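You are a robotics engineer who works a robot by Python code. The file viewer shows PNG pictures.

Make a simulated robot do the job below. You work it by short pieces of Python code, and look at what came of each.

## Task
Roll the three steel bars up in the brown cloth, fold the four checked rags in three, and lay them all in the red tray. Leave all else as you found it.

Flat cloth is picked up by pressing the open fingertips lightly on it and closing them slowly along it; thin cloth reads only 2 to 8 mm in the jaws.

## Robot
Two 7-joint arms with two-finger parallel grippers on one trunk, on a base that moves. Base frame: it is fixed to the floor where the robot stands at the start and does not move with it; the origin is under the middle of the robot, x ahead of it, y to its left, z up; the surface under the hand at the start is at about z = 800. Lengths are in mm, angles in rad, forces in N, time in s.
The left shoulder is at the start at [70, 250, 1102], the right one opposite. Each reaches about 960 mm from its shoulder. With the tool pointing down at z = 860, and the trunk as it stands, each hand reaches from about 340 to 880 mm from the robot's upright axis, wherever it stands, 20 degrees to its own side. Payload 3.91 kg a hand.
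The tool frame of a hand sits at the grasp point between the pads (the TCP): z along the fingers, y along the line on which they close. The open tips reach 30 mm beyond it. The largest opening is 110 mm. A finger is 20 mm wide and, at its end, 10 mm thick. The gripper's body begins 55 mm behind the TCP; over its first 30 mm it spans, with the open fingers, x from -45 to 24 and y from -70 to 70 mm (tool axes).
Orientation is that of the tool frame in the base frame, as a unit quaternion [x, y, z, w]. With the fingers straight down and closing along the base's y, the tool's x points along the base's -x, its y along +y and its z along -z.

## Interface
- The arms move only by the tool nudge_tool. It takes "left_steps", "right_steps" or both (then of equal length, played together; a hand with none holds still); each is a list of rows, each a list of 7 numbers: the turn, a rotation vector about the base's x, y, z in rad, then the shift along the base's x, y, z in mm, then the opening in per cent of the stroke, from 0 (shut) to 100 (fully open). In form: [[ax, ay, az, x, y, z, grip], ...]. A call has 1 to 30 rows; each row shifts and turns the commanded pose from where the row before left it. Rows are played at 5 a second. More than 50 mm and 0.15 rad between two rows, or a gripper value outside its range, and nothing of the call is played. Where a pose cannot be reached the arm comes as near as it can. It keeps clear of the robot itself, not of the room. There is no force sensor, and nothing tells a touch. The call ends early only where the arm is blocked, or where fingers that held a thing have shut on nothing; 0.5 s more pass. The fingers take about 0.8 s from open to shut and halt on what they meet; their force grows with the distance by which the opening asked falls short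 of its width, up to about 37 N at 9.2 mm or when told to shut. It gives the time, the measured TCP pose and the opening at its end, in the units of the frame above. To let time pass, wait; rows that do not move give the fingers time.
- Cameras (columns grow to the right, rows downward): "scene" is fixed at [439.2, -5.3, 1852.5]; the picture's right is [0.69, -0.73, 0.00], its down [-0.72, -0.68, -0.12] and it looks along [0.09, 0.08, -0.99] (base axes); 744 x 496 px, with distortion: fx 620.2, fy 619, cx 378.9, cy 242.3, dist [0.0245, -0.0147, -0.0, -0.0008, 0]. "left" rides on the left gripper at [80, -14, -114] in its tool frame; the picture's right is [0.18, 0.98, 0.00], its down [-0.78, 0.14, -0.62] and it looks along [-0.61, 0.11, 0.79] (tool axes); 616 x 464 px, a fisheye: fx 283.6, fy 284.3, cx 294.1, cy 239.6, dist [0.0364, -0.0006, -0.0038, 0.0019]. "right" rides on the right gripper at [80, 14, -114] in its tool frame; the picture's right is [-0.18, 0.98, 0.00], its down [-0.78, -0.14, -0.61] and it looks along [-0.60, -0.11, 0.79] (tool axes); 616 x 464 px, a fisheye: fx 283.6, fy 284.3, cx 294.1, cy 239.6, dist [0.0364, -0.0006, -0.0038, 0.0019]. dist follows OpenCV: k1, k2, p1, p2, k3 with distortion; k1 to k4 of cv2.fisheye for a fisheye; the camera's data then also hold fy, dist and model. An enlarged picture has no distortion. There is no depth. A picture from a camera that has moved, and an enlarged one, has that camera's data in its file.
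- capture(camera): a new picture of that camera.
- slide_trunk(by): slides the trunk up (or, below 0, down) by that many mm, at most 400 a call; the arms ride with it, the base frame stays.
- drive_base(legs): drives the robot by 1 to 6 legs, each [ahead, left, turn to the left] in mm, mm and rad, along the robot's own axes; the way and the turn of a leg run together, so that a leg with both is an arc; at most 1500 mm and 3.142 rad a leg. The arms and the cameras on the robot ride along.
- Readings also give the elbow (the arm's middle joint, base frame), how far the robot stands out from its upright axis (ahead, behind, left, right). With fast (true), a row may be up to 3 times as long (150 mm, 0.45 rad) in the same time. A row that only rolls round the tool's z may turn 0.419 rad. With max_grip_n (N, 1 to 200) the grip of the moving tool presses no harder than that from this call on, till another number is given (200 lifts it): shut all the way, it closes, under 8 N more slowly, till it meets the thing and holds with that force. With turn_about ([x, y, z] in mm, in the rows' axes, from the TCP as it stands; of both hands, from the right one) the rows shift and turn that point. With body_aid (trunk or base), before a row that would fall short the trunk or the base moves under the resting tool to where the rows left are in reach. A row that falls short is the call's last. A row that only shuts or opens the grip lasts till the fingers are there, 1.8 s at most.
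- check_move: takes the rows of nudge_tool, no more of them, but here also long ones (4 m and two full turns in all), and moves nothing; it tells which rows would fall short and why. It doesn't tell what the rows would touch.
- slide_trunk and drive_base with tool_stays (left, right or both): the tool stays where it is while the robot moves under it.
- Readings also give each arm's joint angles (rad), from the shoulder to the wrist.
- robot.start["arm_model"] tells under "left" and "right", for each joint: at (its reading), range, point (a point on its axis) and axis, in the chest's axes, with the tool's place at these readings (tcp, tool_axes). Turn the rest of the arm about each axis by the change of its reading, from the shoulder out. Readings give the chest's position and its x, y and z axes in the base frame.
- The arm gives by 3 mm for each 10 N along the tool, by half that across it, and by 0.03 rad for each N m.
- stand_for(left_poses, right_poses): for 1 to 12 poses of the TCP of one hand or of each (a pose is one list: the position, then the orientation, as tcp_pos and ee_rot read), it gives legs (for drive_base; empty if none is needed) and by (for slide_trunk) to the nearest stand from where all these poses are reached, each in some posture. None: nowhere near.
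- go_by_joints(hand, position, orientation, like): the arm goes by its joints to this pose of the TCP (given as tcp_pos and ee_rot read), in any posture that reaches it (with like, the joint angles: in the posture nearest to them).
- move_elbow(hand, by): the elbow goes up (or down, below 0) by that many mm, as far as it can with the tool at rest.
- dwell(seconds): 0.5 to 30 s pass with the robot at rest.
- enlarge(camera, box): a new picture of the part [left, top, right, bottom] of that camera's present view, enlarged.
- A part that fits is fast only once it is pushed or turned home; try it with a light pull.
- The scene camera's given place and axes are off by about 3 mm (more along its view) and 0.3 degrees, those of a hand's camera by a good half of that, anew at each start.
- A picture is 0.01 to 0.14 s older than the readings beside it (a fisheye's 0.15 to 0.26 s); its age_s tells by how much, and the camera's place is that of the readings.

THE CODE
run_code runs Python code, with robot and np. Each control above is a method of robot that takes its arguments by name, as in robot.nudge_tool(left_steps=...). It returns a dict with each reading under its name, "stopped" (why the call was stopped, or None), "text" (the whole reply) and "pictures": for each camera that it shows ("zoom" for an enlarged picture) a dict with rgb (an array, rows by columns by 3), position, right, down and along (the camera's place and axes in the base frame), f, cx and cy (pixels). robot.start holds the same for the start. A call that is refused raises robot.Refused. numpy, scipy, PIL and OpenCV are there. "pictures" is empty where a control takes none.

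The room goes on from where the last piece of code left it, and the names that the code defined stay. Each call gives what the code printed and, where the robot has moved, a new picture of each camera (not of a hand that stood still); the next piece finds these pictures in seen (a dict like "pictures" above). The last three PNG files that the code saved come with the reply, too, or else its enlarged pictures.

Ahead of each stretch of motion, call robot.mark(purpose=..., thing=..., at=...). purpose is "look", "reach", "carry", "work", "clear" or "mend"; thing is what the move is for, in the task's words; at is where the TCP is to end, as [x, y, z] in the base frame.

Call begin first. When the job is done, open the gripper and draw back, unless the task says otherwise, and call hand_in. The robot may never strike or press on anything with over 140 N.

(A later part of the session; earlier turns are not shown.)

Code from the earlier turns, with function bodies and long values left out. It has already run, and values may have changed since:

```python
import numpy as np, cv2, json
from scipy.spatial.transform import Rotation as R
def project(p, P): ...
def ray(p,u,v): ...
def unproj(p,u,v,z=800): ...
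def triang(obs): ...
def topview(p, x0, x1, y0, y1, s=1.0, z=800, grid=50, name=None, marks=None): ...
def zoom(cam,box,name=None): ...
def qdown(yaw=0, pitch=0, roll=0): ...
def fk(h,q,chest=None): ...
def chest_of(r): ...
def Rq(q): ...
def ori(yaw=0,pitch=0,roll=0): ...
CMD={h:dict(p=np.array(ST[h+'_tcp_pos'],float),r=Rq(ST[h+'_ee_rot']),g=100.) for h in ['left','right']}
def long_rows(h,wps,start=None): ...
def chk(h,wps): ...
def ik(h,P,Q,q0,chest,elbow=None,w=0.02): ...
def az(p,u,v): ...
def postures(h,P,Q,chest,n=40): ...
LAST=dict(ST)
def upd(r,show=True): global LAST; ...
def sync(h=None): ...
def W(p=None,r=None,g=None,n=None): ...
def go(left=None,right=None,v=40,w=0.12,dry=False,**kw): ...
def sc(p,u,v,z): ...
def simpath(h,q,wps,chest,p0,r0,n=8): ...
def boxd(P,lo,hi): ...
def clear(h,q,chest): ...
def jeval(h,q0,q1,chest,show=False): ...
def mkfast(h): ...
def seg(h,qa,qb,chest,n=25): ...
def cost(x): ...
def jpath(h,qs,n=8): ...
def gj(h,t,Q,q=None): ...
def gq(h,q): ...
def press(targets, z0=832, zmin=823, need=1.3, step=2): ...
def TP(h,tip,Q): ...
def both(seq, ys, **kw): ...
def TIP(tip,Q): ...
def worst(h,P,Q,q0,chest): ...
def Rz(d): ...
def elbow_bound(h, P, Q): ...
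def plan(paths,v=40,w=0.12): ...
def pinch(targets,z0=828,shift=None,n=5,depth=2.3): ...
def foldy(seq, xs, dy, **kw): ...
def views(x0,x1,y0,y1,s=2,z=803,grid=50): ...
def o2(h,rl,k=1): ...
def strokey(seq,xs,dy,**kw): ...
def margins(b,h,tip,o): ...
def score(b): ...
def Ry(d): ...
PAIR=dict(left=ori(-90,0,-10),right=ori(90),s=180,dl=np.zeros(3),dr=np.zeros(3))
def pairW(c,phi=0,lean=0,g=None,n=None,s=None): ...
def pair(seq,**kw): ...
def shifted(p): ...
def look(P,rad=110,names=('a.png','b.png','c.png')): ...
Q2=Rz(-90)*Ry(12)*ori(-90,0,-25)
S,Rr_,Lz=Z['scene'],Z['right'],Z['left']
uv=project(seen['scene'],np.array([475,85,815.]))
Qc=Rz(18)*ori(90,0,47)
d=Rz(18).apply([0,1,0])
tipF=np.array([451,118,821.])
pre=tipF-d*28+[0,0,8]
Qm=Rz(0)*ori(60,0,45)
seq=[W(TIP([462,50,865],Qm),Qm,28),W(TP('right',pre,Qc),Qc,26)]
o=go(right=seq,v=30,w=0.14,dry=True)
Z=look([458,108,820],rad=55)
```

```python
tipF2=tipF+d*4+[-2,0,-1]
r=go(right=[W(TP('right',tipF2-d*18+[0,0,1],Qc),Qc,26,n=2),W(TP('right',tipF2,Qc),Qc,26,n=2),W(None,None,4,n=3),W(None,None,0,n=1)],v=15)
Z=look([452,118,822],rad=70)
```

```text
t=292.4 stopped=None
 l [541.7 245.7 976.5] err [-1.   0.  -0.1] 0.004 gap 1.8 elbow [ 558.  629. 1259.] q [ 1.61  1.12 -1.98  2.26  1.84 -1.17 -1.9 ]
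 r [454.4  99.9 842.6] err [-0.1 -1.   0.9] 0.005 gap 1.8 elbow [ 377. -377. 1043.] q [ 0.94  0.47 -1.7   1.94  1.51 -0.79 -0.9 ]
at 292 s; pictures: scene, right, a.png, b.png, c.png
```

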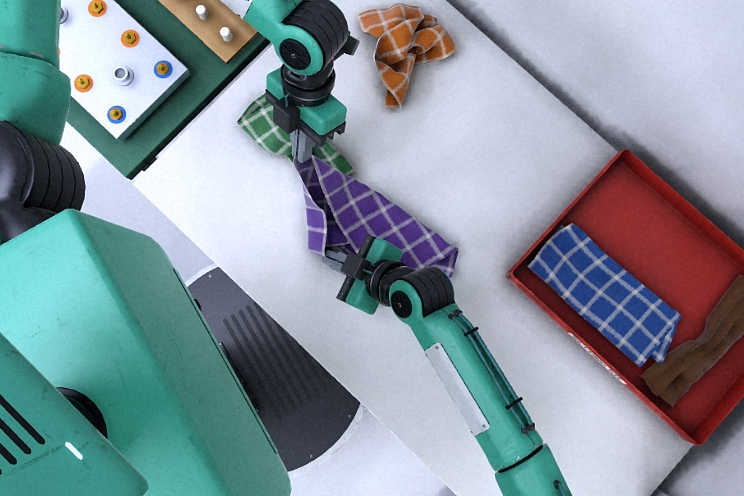

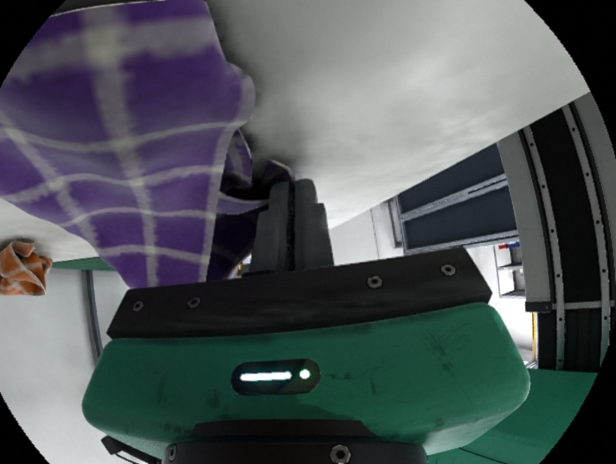

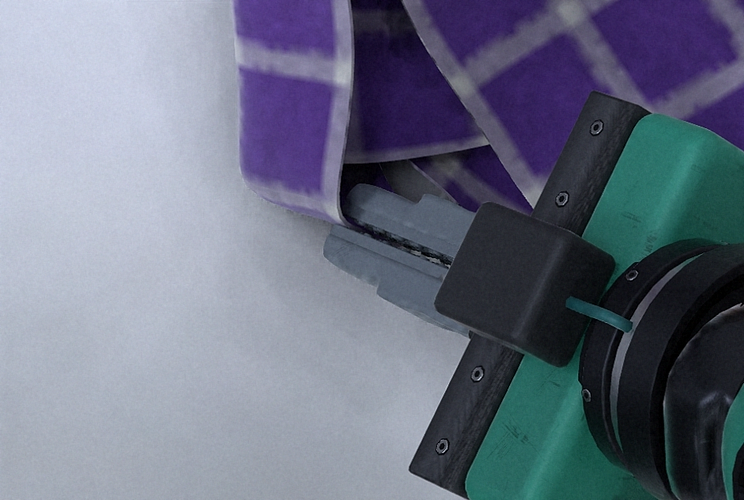

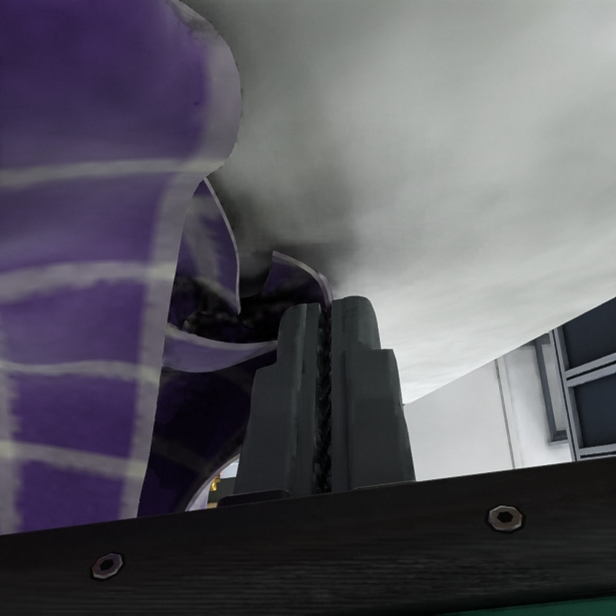

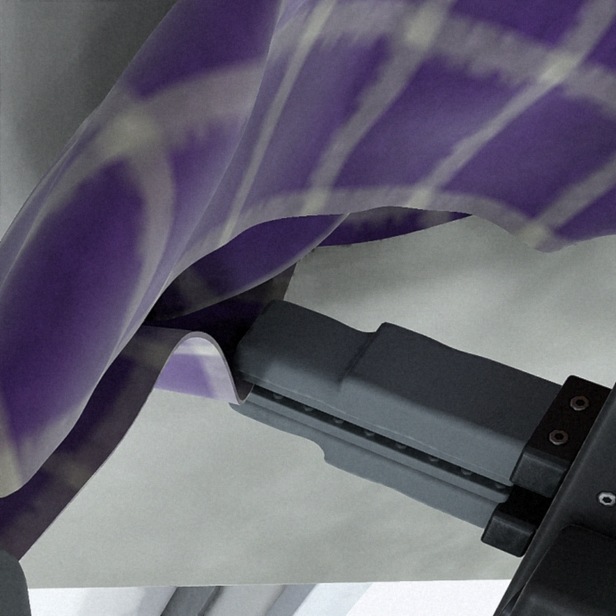

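```python
Z=look([448,122,824],rad=25)
```

```text
at 292 s; pictures: a.png, b.png, c.png
```

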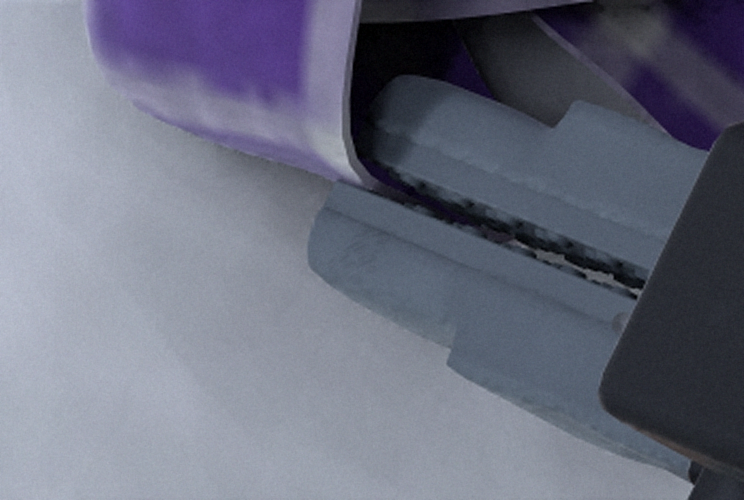

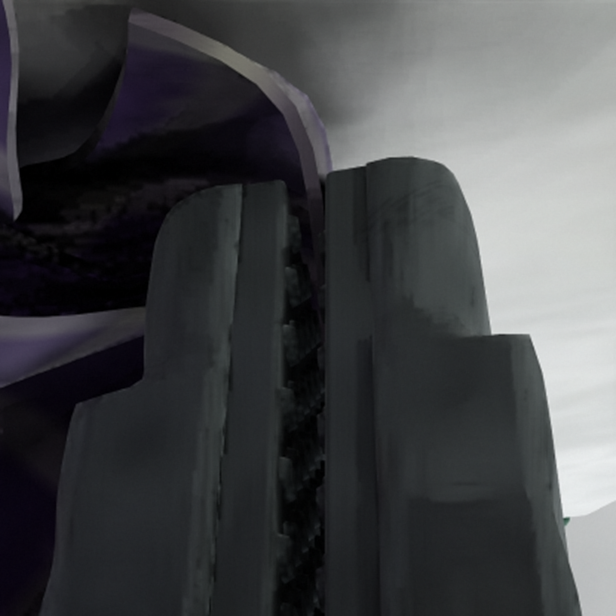

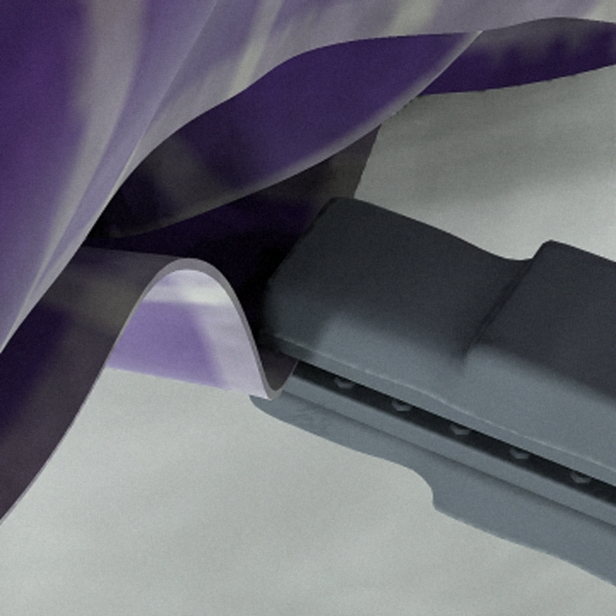

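```python
QL=ori(-90,0,-35); QR=ori(90,0,0)
from scipy.spatial.transform import Slerp
def mid(A,B,t): return Slerp([0,1],R.concatenate([A,B]))(t)
QL3=Ry(15)*QL; QR3=Ry(15)*QR
L=[W(TIP([555,215,1010],mid(Q2,QL3,.3)),mid(Q2,QL3,.3),0),W(TIP([640,170,1105],mid(Q2,QL3,.7)),mid(Q2,QL3,.7),0),W(TIP([760,135,1165],QL3),QL3,0)]
Rr=[W(TIP([485,85,900],mid(Qc,QR3,.3)),mid(Qc,QR3,.3),0),W(TIP([620,-5,1065],mid(Qc,QR3,.7)),mid(Qc,QR3,.7),0),W(TIP([760,-58,1165],QR3),QR3,0)]
o=go(left=L,right=Rr,v=30,dry=True)
tl=[p+q.apply([0,0,30]) for p,q in zip(o['left'][1],o['left'][2])]; tr=[p+q.apply([0,0,30]) for p,q in zip(o['right'][1],o['right'][2])]
print([int(np.linalg.norm(a-b)) for a,b in zip(tl,tr)])
robot.mark(purpose='work',thing='purple checked rag',at=[752,-58,1194])
r=go(left=L,right=Rr,v=30)
Z=look([760,40,1020],rad=230)
```

```text
rows 18 check: every row is in reach
[193, 191, 188, 186, 184, 181, 179, 177, 176, 176, 177, 178, 180, 182, 184, 186, 188, 191, 193]
t=297.2 stopped=None
 l [ 752.3  151.  1188.4] err [-1.3 -1.2 -0.3] 0.003 gap 1.8 elbow [ 569.  605. 1341.] q [ 1.97  1.03 -1.83  2.02  1.77 -0.9  -0.41]
 r [ 752.1  -60.5 1193.3] err [-0.1 -2.5 -0.7] 0.003 gap 1.8 elbow [ 470. -349. 1337.] q [ 1.77  0.33 -1.53  1.56  1.54 -1.52 -0.62]
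at 298 s; pictures: scene, right, left, a.png, b.png, c.png
```

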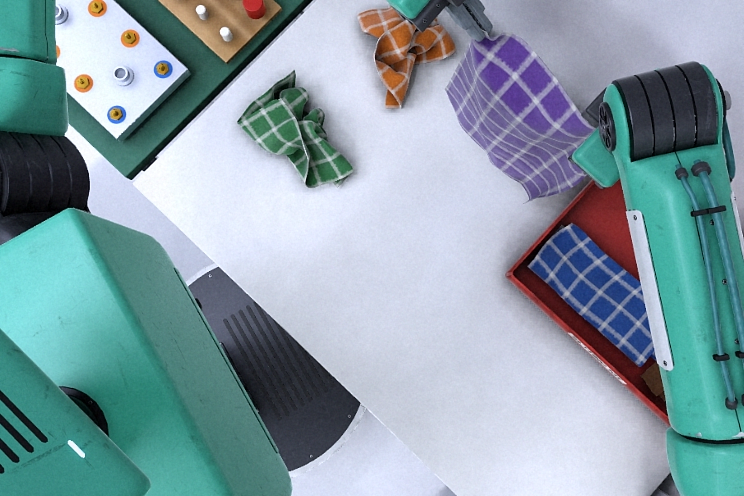

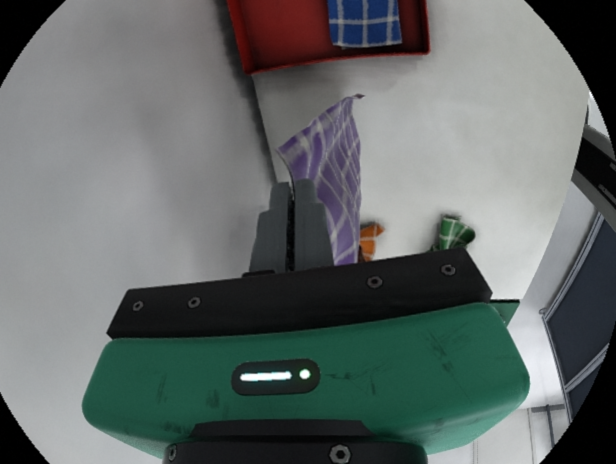

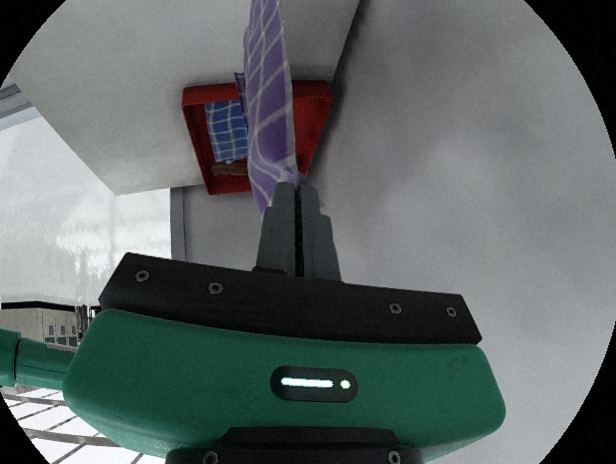

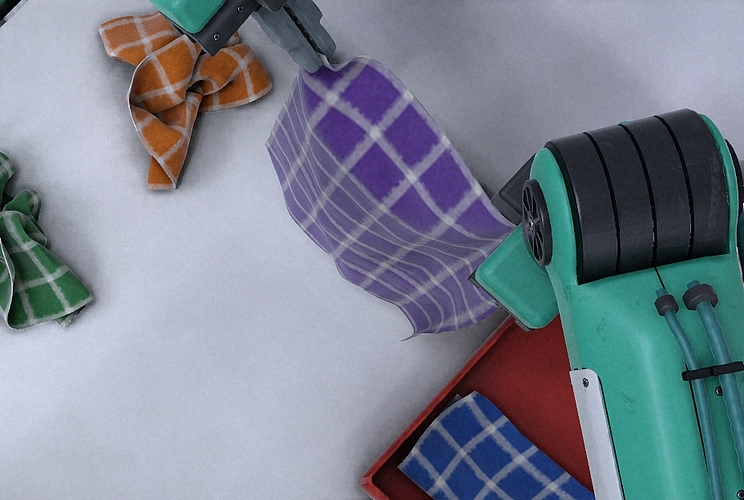

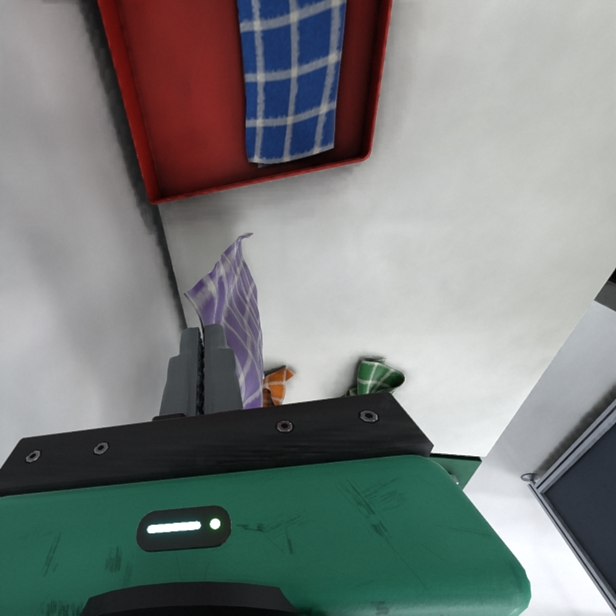

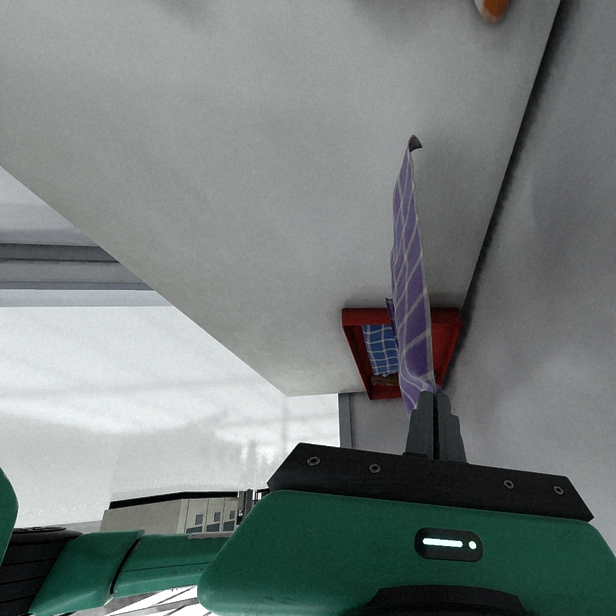

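```python
def both2(x,z,yl,yr,lean,rl,g=0,n=None,rr=0):
    Ql=Ry(lean)*ori(-90,0,rl); Qr=Ry(lean)*ori(90,0,rr)
    return dict(left=W(TP('left',[x,yl,z],Ql),Ql,g,n),right=W(TP('right',[x,yr,z],Qr),Qr,g,n))
seq=[both2(825,1130,140,-64,18,-35),both2(740,1015,140,-64,22,-35),both2(600,885,140,-64,30,-32),both2(510,830,140,-64,35,-30),both2(445,816,140,-64,38,-28)]
o=pair(seq,v=35,dry=True)
for h in o:
    p,q=o[h][1][-1],o[h][2][-1]
    print(h,[(p+q.apply(v)).round(0) for v in ([80,14,-114],[24,70,-55],[24,-70,-55],[-45,70,-55],[-45,-70,-55],[10,10,30],[10,-10,30],[-10,10,30],[-10,-10,30])])
```

```text
rows 20 check: every row is in reach
left [array([401., 278., 894.]), array([461., 201., 908.]), array([351., 201., 822.]), array([441., 140., 934.]), array([331., 140., 848.]), array([456., 149., 817.]), array([440., 149., 805.]), array([450., 131., 825.]), array([434., 131., 813.])]
right [array([ 345., -144.,  922.]), array([338., -88., 841.]), array([448., -88., 927.]), array([338., -19., 841.]), array([448., -19., 927.]), array([437., -74., 811.]), array([453., -74., 823.]), array([437., -54., 811.]), array([453., -54., 823.])]
at 301 s; pictures: scene
```

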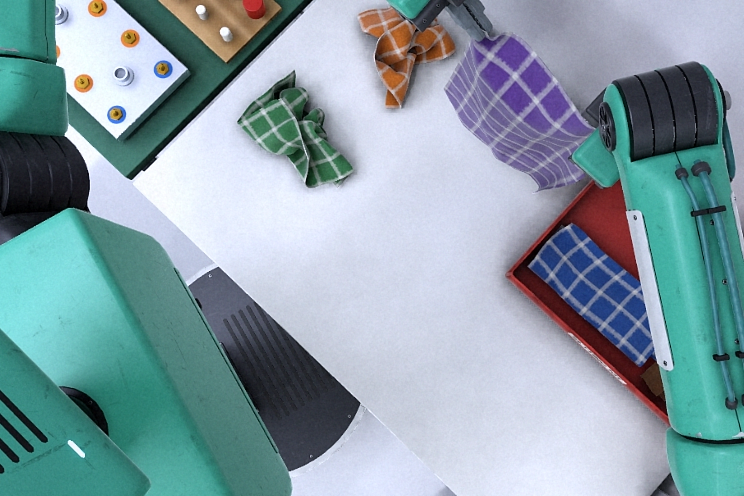

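```python
seq[-1]=both2(445,818,140,-64,38,-28)
robot.mark(purpose='work',thing='purple checked rag',at=[427,-64,842])
r=pair(seq,v=35)
P=views(380,860,-150,250,s=2)
```

```text
t=306.0 stopped=None
 l [426.8 153.7 838.3] err [-1.9 -0.4  0.4] 0.007 gap 1.8 elbow [ 535.  541. 1025.] q [ 0.72  0.76 -2.09  2.43 -0.48 -1.45  0.56]
 r [425.2 -65.3 843.5] err [-1.3 -1.3  0.7] 0.006 gap 1.8 elbow [ 350. -425. 1076.] q [ 1.03  0.62 -2.13  2.39 -0.05 -1.52  0.23]
at 306 s; pictures: scene, right, left, a.png, b.png, c.png
```

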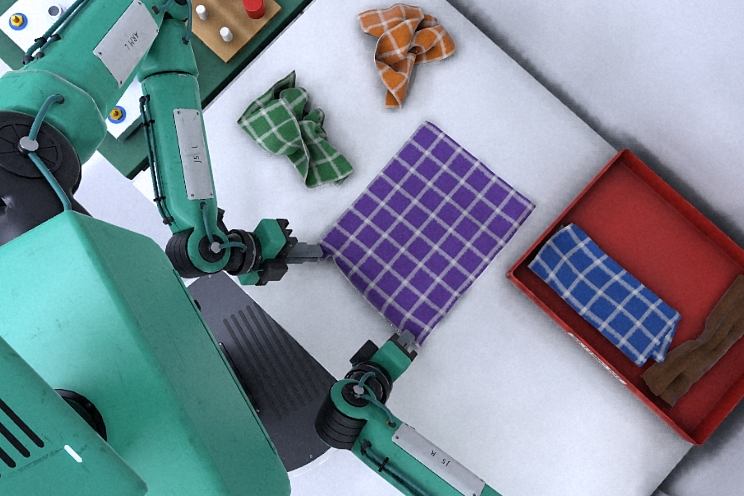

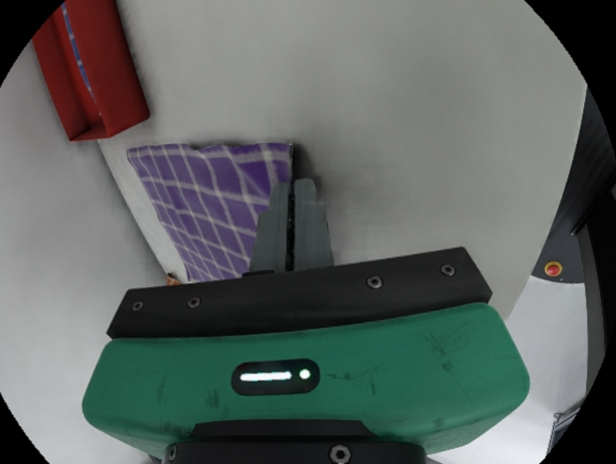

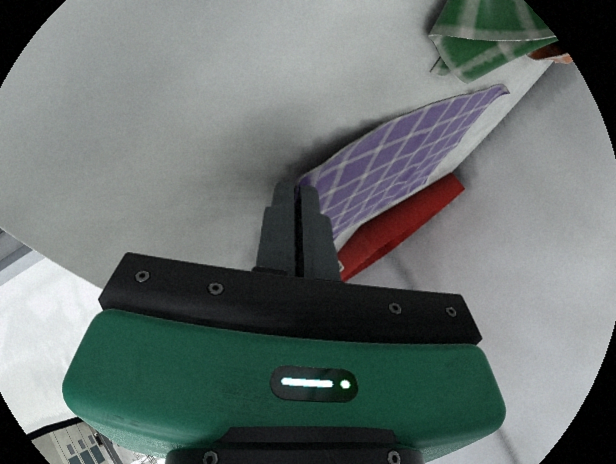

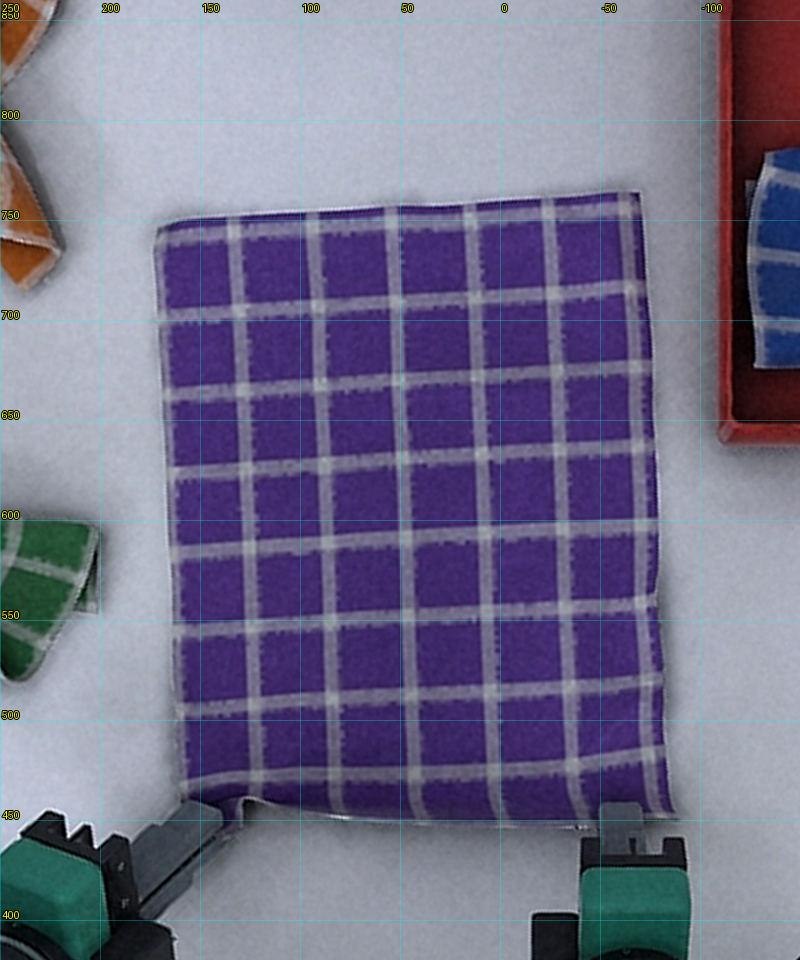

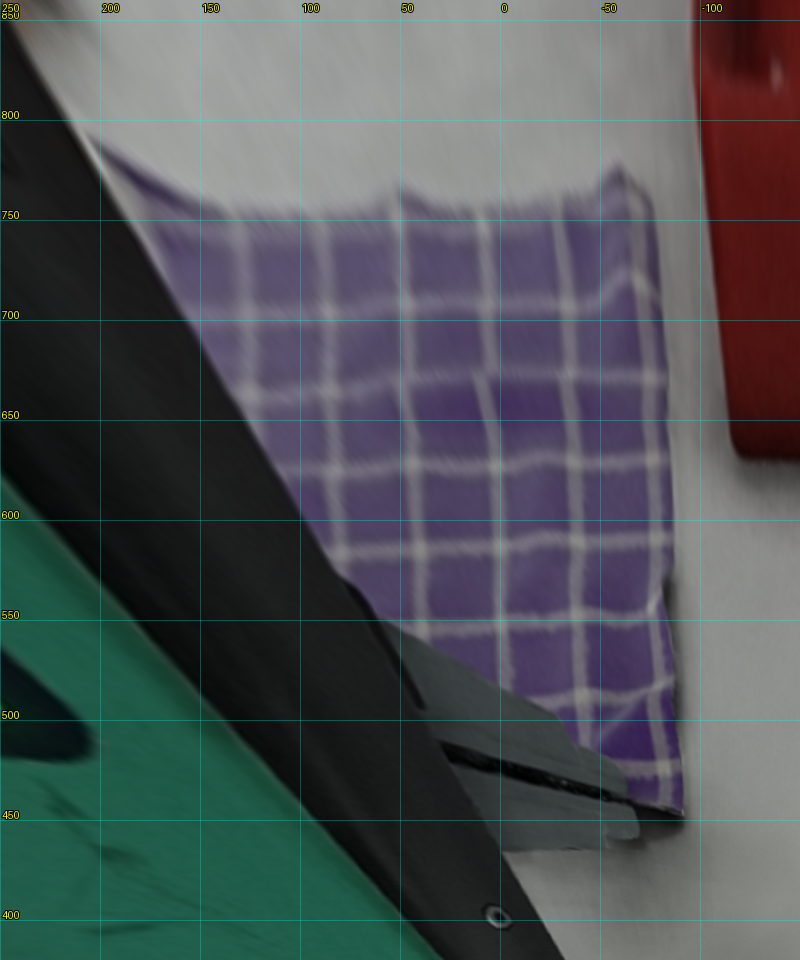

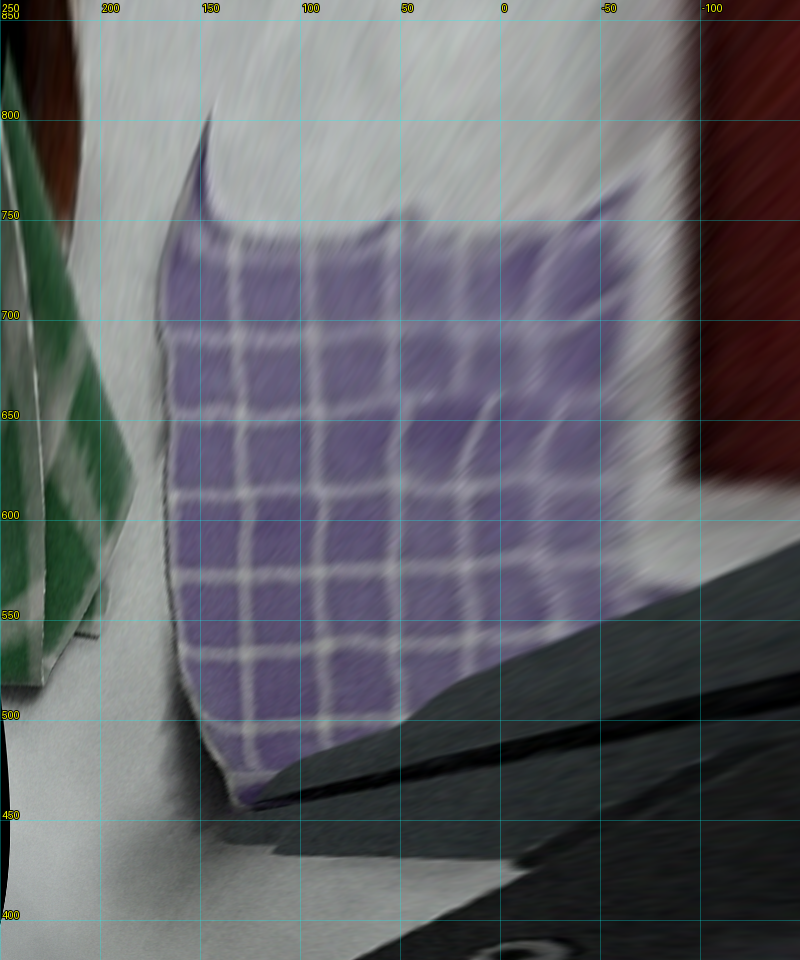

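```python
print(PAIR)
QLp=PAIR['left']; QRp=PAIR['right']
robot.mark(purpose='clear',thing='purple checked rag',at=[410,-64,870])
s0=both2(445,818,140,-64,38,-28,g=14,n=2)
s1=both2(426,836,150,-64,34,-26,g=20)
pair([s0,s1],v=25)
robot.mark(purpose='reach',thing='purple checked rag',at=[531,-49,832])
a=dict(left=W(TP('left',[455,142,872],Ry(18)*ori(-90,0,-18)),Ry(18)*ori(-90,0,-18),28),right=W(TP('right',[458,-58,872],Ry(18)*QRp),Ry(18)*QRp,28))
b=dict(left=W(TP('left',[523,131,845],QLp),QLp,30),right=W(TP('right',[531,-49,845],QRp),QRp,30))
pair([a,b],v=30)
P=views(400,680,-120,200,s=3)
```

```text
{'left': Rotation.from_matrix(array([[-1.67400815e-16,  1.00000000e+00,  1.38777878e-17],
                            [ 9.84807753e-01,  1.65666092e-16, -1.73648178e-01],
                            [-1.73648178e-01, -1.38777878e-17, -9.84807753e-01]])), 'right': Rotation.from_matrix(array([[-2.22044605e-16, -1.00000000e+00,  0.00000000e+00],
                            [-1.00000000e+00,  2.22044605e-16,  0.00000000e+00],
                            [-0.00000000e+00,  0.00000000e+00, -1.00000000e+00]])), 's': 180, 'dl': array([0., 0., 0.]), 'dr': array([0., 0., 0.])}
t=307.9 stopped=None
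 l [409.8 162.1 857.6] err [-1.1 -1.1  0.2] 0.005 gap 20.4 elbow [ 532.  544. 1023.] q [ 0.71  0.76 -2.07  2.51 -0.4  -1.52  0.53]
 r [408.7 -65.2 861.8] err [-0.5 -1.2 -0.3] 0.005 gap 19.5 elbow [ 355. -426. 1083.] q [ 1.05  0.62 -2.12  2.46  0.05 -1.57  0.22]
rows 6 check: left hand would fall short: row 1, 2, 3 (row 1: joint 4 at its end (1 is at the shoulder); short by 22.0 mm and 0.105 rad; another posture of the arm reaches the last pose; with body_aid the robot looks for a place from which the rows are in reach)
Traceback (most recent call last):
  File "code107", line 10, in <module>
    pair([a,b],v=30)
    ~~~~^^^^^^^^^^^^
  File "code77", line 10, in pair
    def pair(seq,**kw): return go(left=[a['left'] for a in seq],right=[a['right'] for a in seq],**kw)
                               ~~^^^^^^^^^^^^^^^^^^^^^^^^^^^^^^^^^^^^^^^^^^^^^^^^^^^^^^^^^^^^^^^^^^^^
  File "code11", line 56, in go
    raise RuntimeError('not in reach')
RuntimeError: not in reach
at 308 s; pictures: scene, right, left
```

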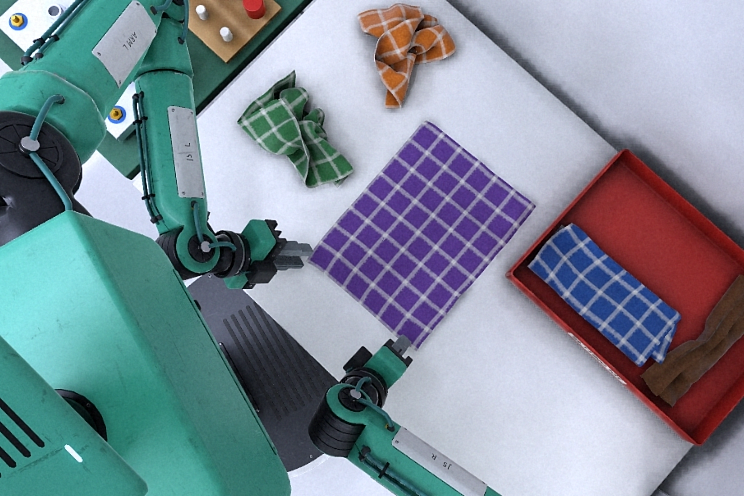

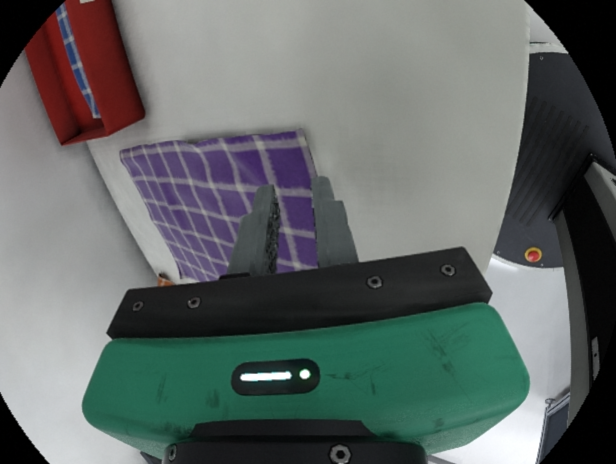

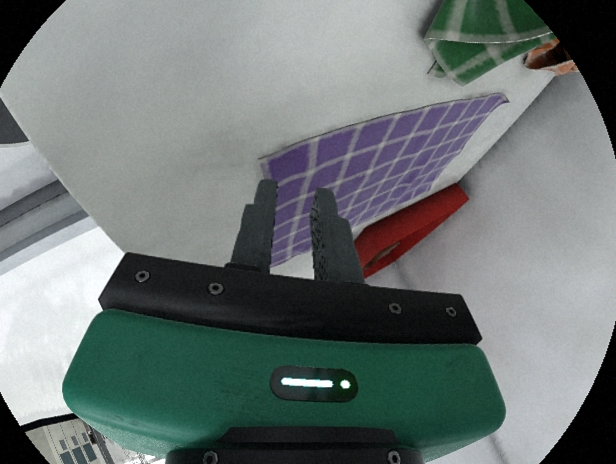

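```python
a=dict(left=W(TP('left',[470,138,846],Ry(20)*ori(-90,0,-18)),Ry(20)*ori(-90,0,-18),28),right=W(TP('right',[470,-58,850],Ry(18)*QRp),Ry(18)*QRp,28))
b=dict(left=W(TP('left',[523,131,835],QLp),QLp,30),right=W(TP('right',[531,-49,835],QRp),QRp,30))
pair([a,b],v=30)
P=views(400,680,-120,200,s=3)
```

```text
rows 7 check: left hand would fall short: row 1, 2 (row 1: joint 4 at its end (1 is at the shoulder); short by 15.0 mm and 0.07 rad; another posture of the arm reaches the last pose; with body_aid the robot looks for a place from which the rows are in reach)
Traceback (most recent call last):
  File "code108", line 3, in <module>
    pair([a,b],v=30)
    ~~~~^^^^^^^^^^^^
  File "code77", line 10, in pair
    def pair(seq,**kw): return go(left=[a['left'] for a in seq],right=[a['right'] for a in seq],**kw)
                               ~~^^^^^^^^^^^^^^^^^^^^^^^^^^^^^^^^^^^^^^^^^^^^^^^^^^^^^^^^^^^^^^^^^^^^
  File "code11", line 56, in go
    raise RuntimeError('not in reach')
RuntimeError: not in reach
at 308 s; pictures: scene
```

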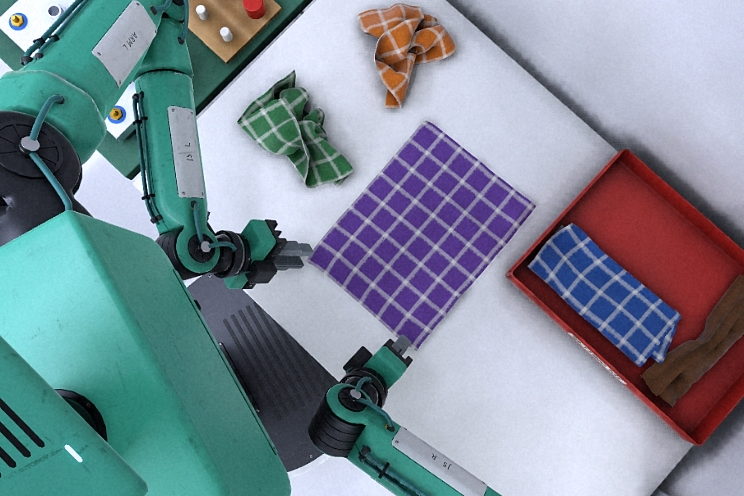

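```python
import io,contextlib
def ok(**kw):
    f=io.StringIO()
    with contextlib.redirect_stdout(f): o=go(dry=True,**kw)
    return f.getvalue().strip()
for (x,z,ln,rl) in [(480,838,32,-10),(490,838,30,-14),(490,838,34,-5),(500,836,25,-12)]:
    Qa=Ry(ln)*ori(-90,0,rl)
    print(x,z,ln,rl,ok(left=[W(TP('left',[x,134,z],Qa),Qa,28),b['left']],v=30))
```

```text
480 838 32 -10 rows 8 check: every row is in reach
490 838 30 -14 rows 8 check: every row is in reach
490 838 34 -5 rows 9 check: every row is in reach
500 836 25 -12 rows 7 check: every row is in reach
at 308 s; pictures: scene
```

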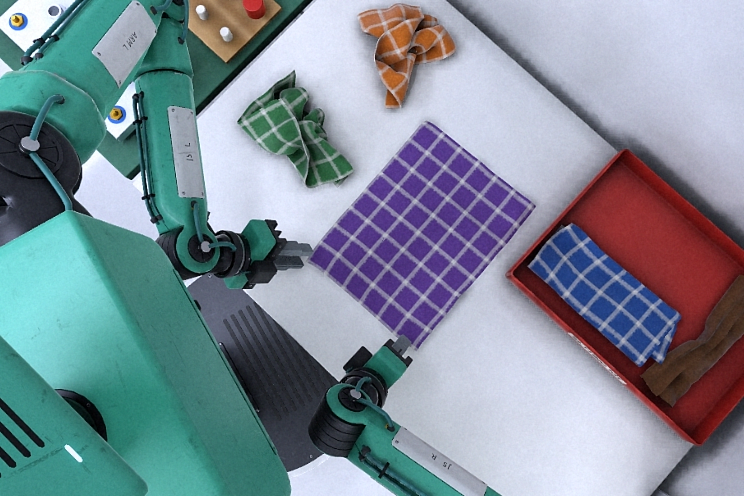

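```python
Qa=Ry(25)*ori(-90,0,-12)
a=dict(left=W(TP('left',[497,134,838],Qa),Qa,28),right=W(TP('right',[495,-54,842],Ry(16)*QRp),Ry(16)*QRp,28))
pair([a,b],v=30)
P=views(400,680,-120,200,s=3)
```

```text
t=309.9 stopped=None
 l [521.4 135.  863.7] err [-1.6 -1.2  0.2] 0.004 gap 30.9 elbow [ 593.  529. 1096.] q [ 1.    0.78 -1.65  2.27  0.91 -1.31  0.25]
 r [530.5 -49.6 867. ] err [-0.5 -0.6  0.8] 0.003 gap 28.5 elbow [ 426. -395. 1149.] q [ 1.28  0.48 -1.82  2.02  1.16 -1.34 -0.23]
at 310 s; pictures: scene, right, left, a.png, b.png, c.png
```

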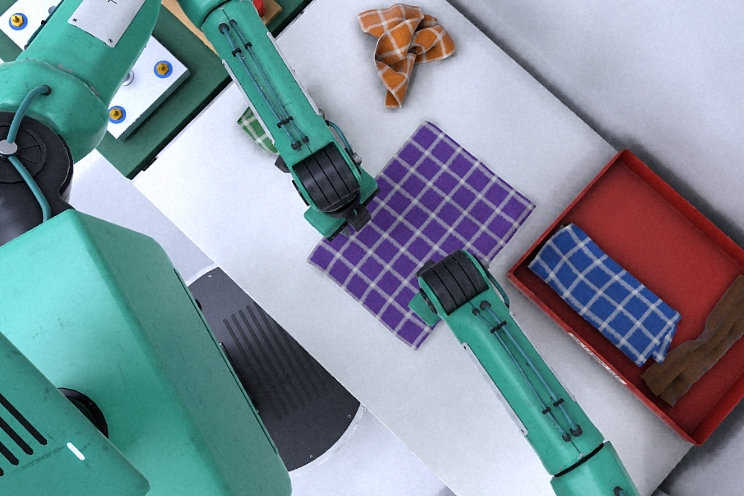

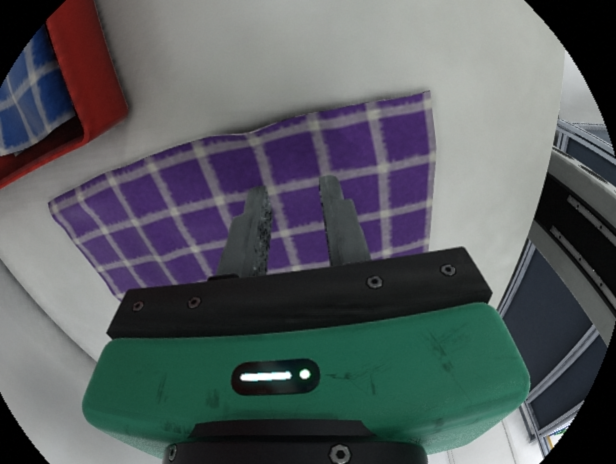

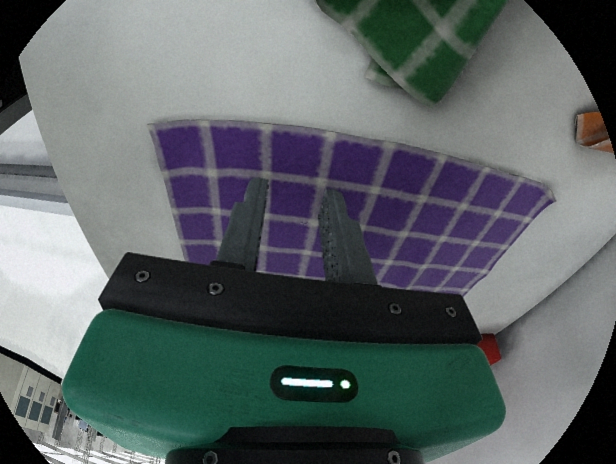

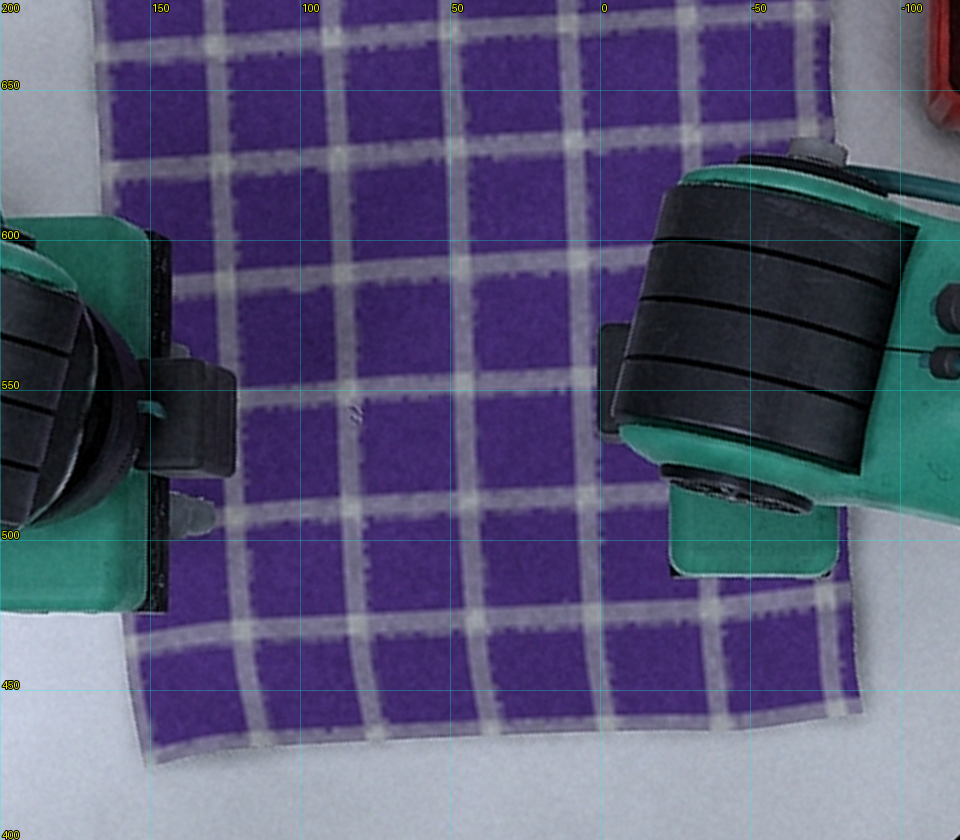

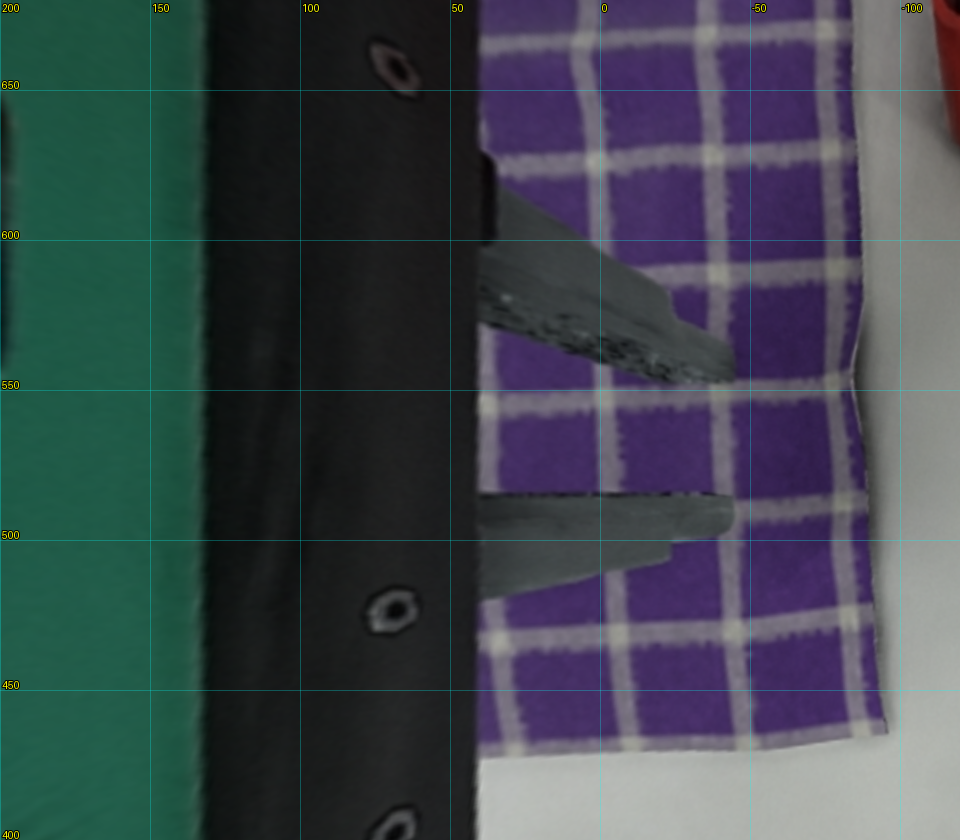

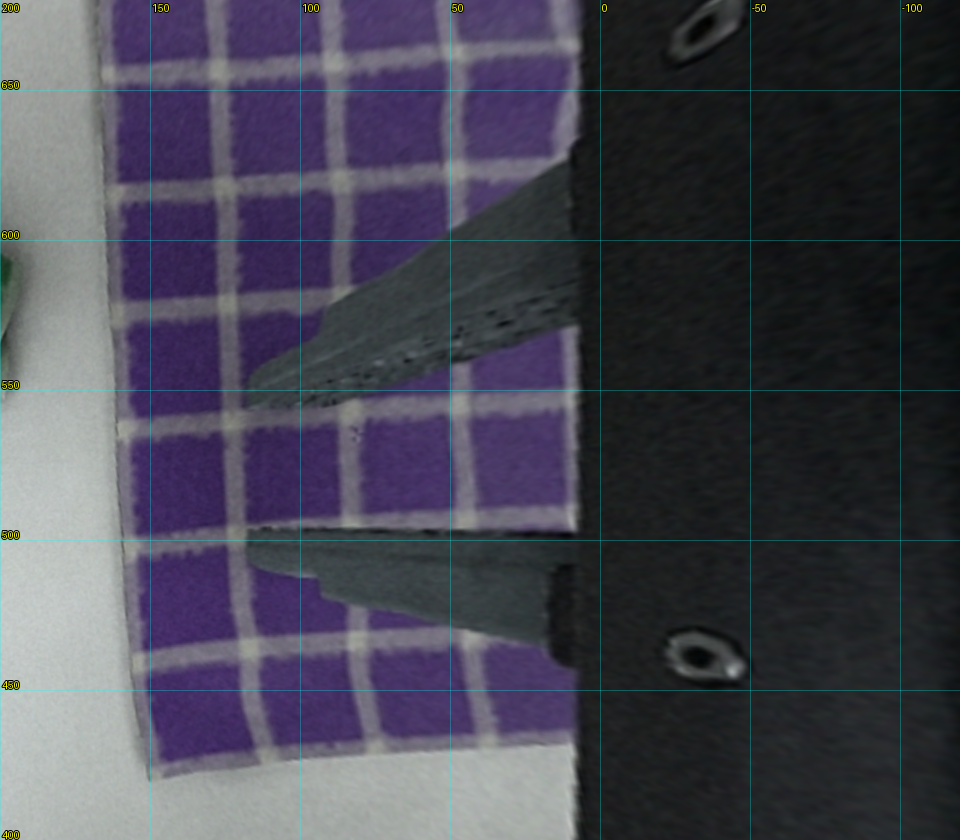

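```python
go(left=[W([529,137,827.5],n=3)],right=[W([536,-49,829.3],n=3)])
lag={h:LAST[h+'_tcp_pos'][2]-CMD[h]['p'][2] for h in('left','right')}; print(lag)
```

```text
t=311.1 stopped=None
 l [527.3 136.1 830.6] err [-1.7 -0.9  3.1] 0.006 gap 28.2 elbow [ 585.  530. 1084.] q [ 0.96  0.77 -1.67  2.2   0.85 -1.25  0.22]
 r [535.2 -49.9 832.3] err [-0.8 -0.9  3. ] 0.004 gap 28.5 elbow [ 426. -388. 1133.] q [ 1.24  0.46 -1.86  1.95  1.11 -1.29 -0.25]
{'left': np.float64(3.1000000000000227), 'right': np.float64(3.0)}
at 311 s; pictures: scene, right, left
```

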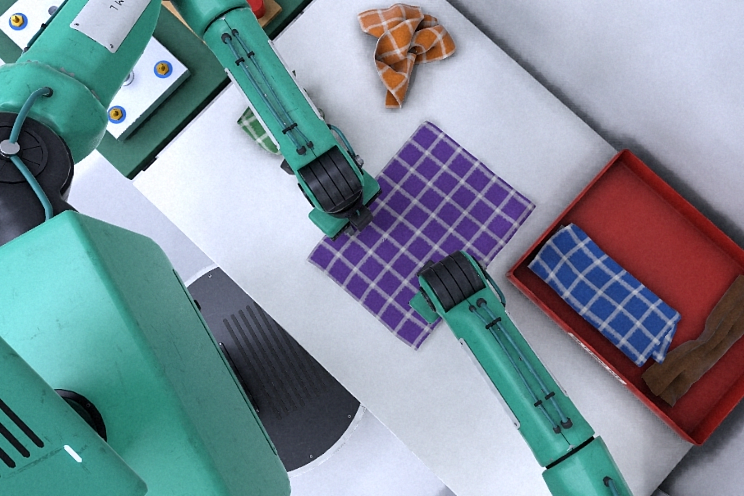

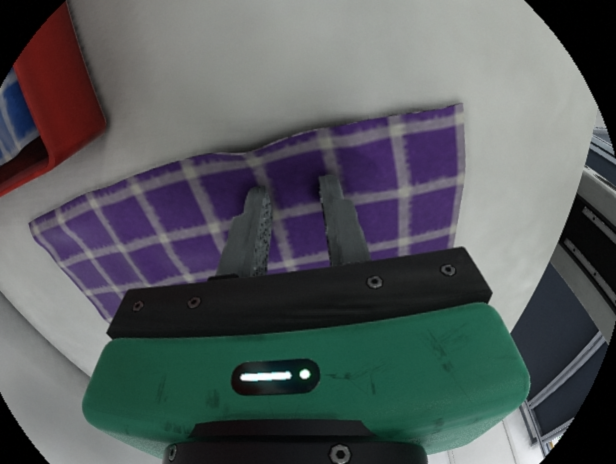

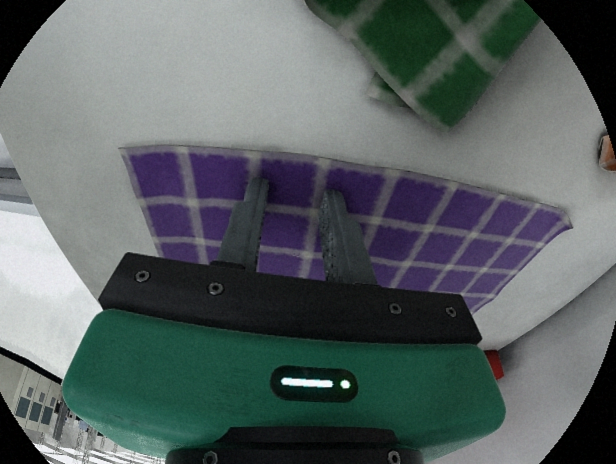

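```python
r=go(left=[W(None,None,4,n=5),W(None,None,0,n=1)],right=[W(None,None,4,n=5),W(None,None,0,n=1)])
```

```text
t=318.4 stopped=None
 l [527.8 135.7 830.7] err [-1.2 -1.3  3.2] 0.003 gap 2.1 elbow [ 586.  529. 1084.] q [ 0.96  0.77 -1.66  2.2   0.86 -1.26  0.22]
 r [535.4 -49.9 832.3] err [-0.6 -0.9  3. ] 0.007 gap 1.8 elbow [ 426. -388. 1133.] q [ 1.24  0.46 -1.86  1.95  1.11 -1.29 -0.26]
at 318 s; pictures: scene, right, left
```

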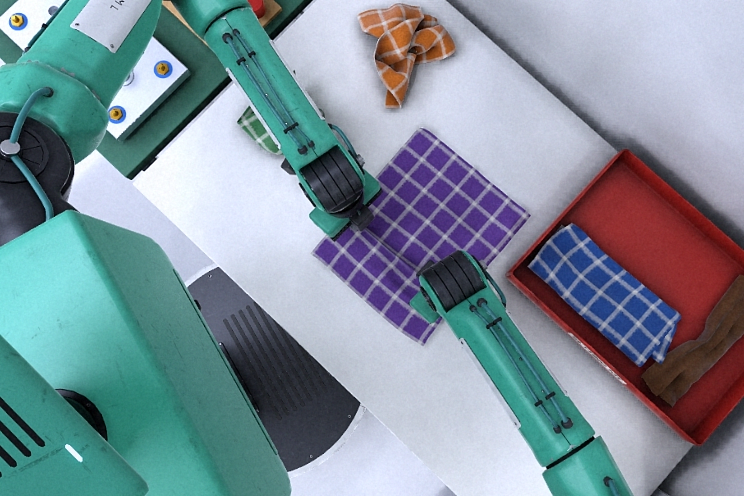

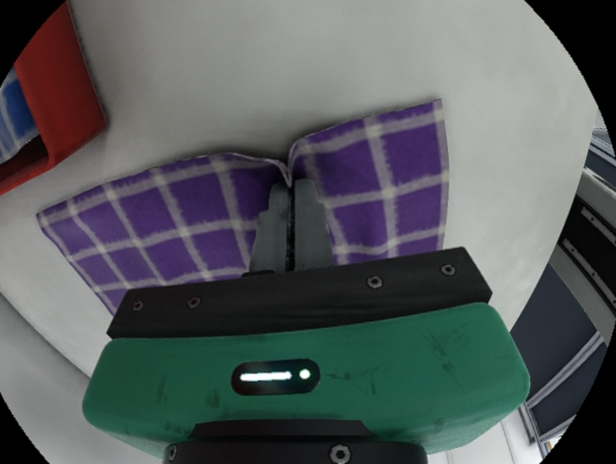

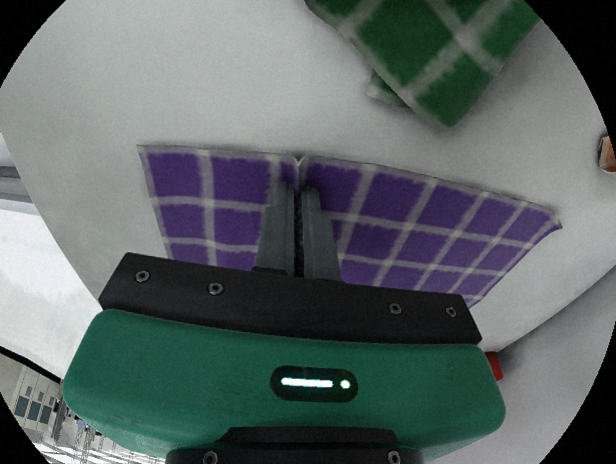

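```python
p=robot.capture(camera='scene')['pictures']['scene']
uv=project(p,np.array([[x,y,805] for x in(600,960) for y in(-530,-80)],float))
zs=shifted(zoom('scene',[uv[:,0].min(),uv[:,1].min(),min(744,uv[:,0].max()),min(496,uv[:,1].max())]))
topview(zs,600,960,-530,-80,2,z=805,grid=50,name='a.png')
PAIR['s']=181
xe=792; yc=-253
carry=[pairW([560,38,880],0,0,0),pairW([640,15,1040],0,5,0),pairW([720,-110,1085],0,12,0),pairW([xe,yc,1070],0,18,0)]
fold=[pairW([xe,yc,1012],0,18,0),pairW([xe+52,yc,968],0,22,0),pairW([xe+104,yc,920],0,25,0),pairW([xe+98,yc,900],0,25,0),pairW([xe+50,yc,856],0,25,0),pairW([xe+6,yc,821],0,25,0)]
o=pair(carry+fold,v=35,dry=True)
```

```text
Traceback (most recent call last):
  File "code113", line 9, in <module>
    o=pair(carry+fold,v=35,dry=True)
  File "code77", line 10, in pair
    def pair(seq,**kw): return go(left=[a['left'] for a in seq],right=[a['right'] for a in seq],**kw)
                               ~~^^^^^^^^^^^^^^^^^^^^^^^^^^^^^^^^^^^^^^^^^^^^^^^^^^^^^^^^^^^^^^^^^^^^
  File "code11", line 51, in go
    out=plan(paths,v,w); N=len(next(iter(out.values()))[0])
  File "code60", line 8, in plan
    if hb[:,0].max()>940 or hb[:,1].min()<-526: raise RuntimeError('wall: %s at %s'%(h,P.round()))
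                                                ^^^^^^^^^^^^^^^^^^^^^^^^^^^^^^^^^^^^^^^^^^^^^^^^^^
RuntimeError: wall: left at [ 875. -157.  962.]
at 318 s; pictures: a.png
```

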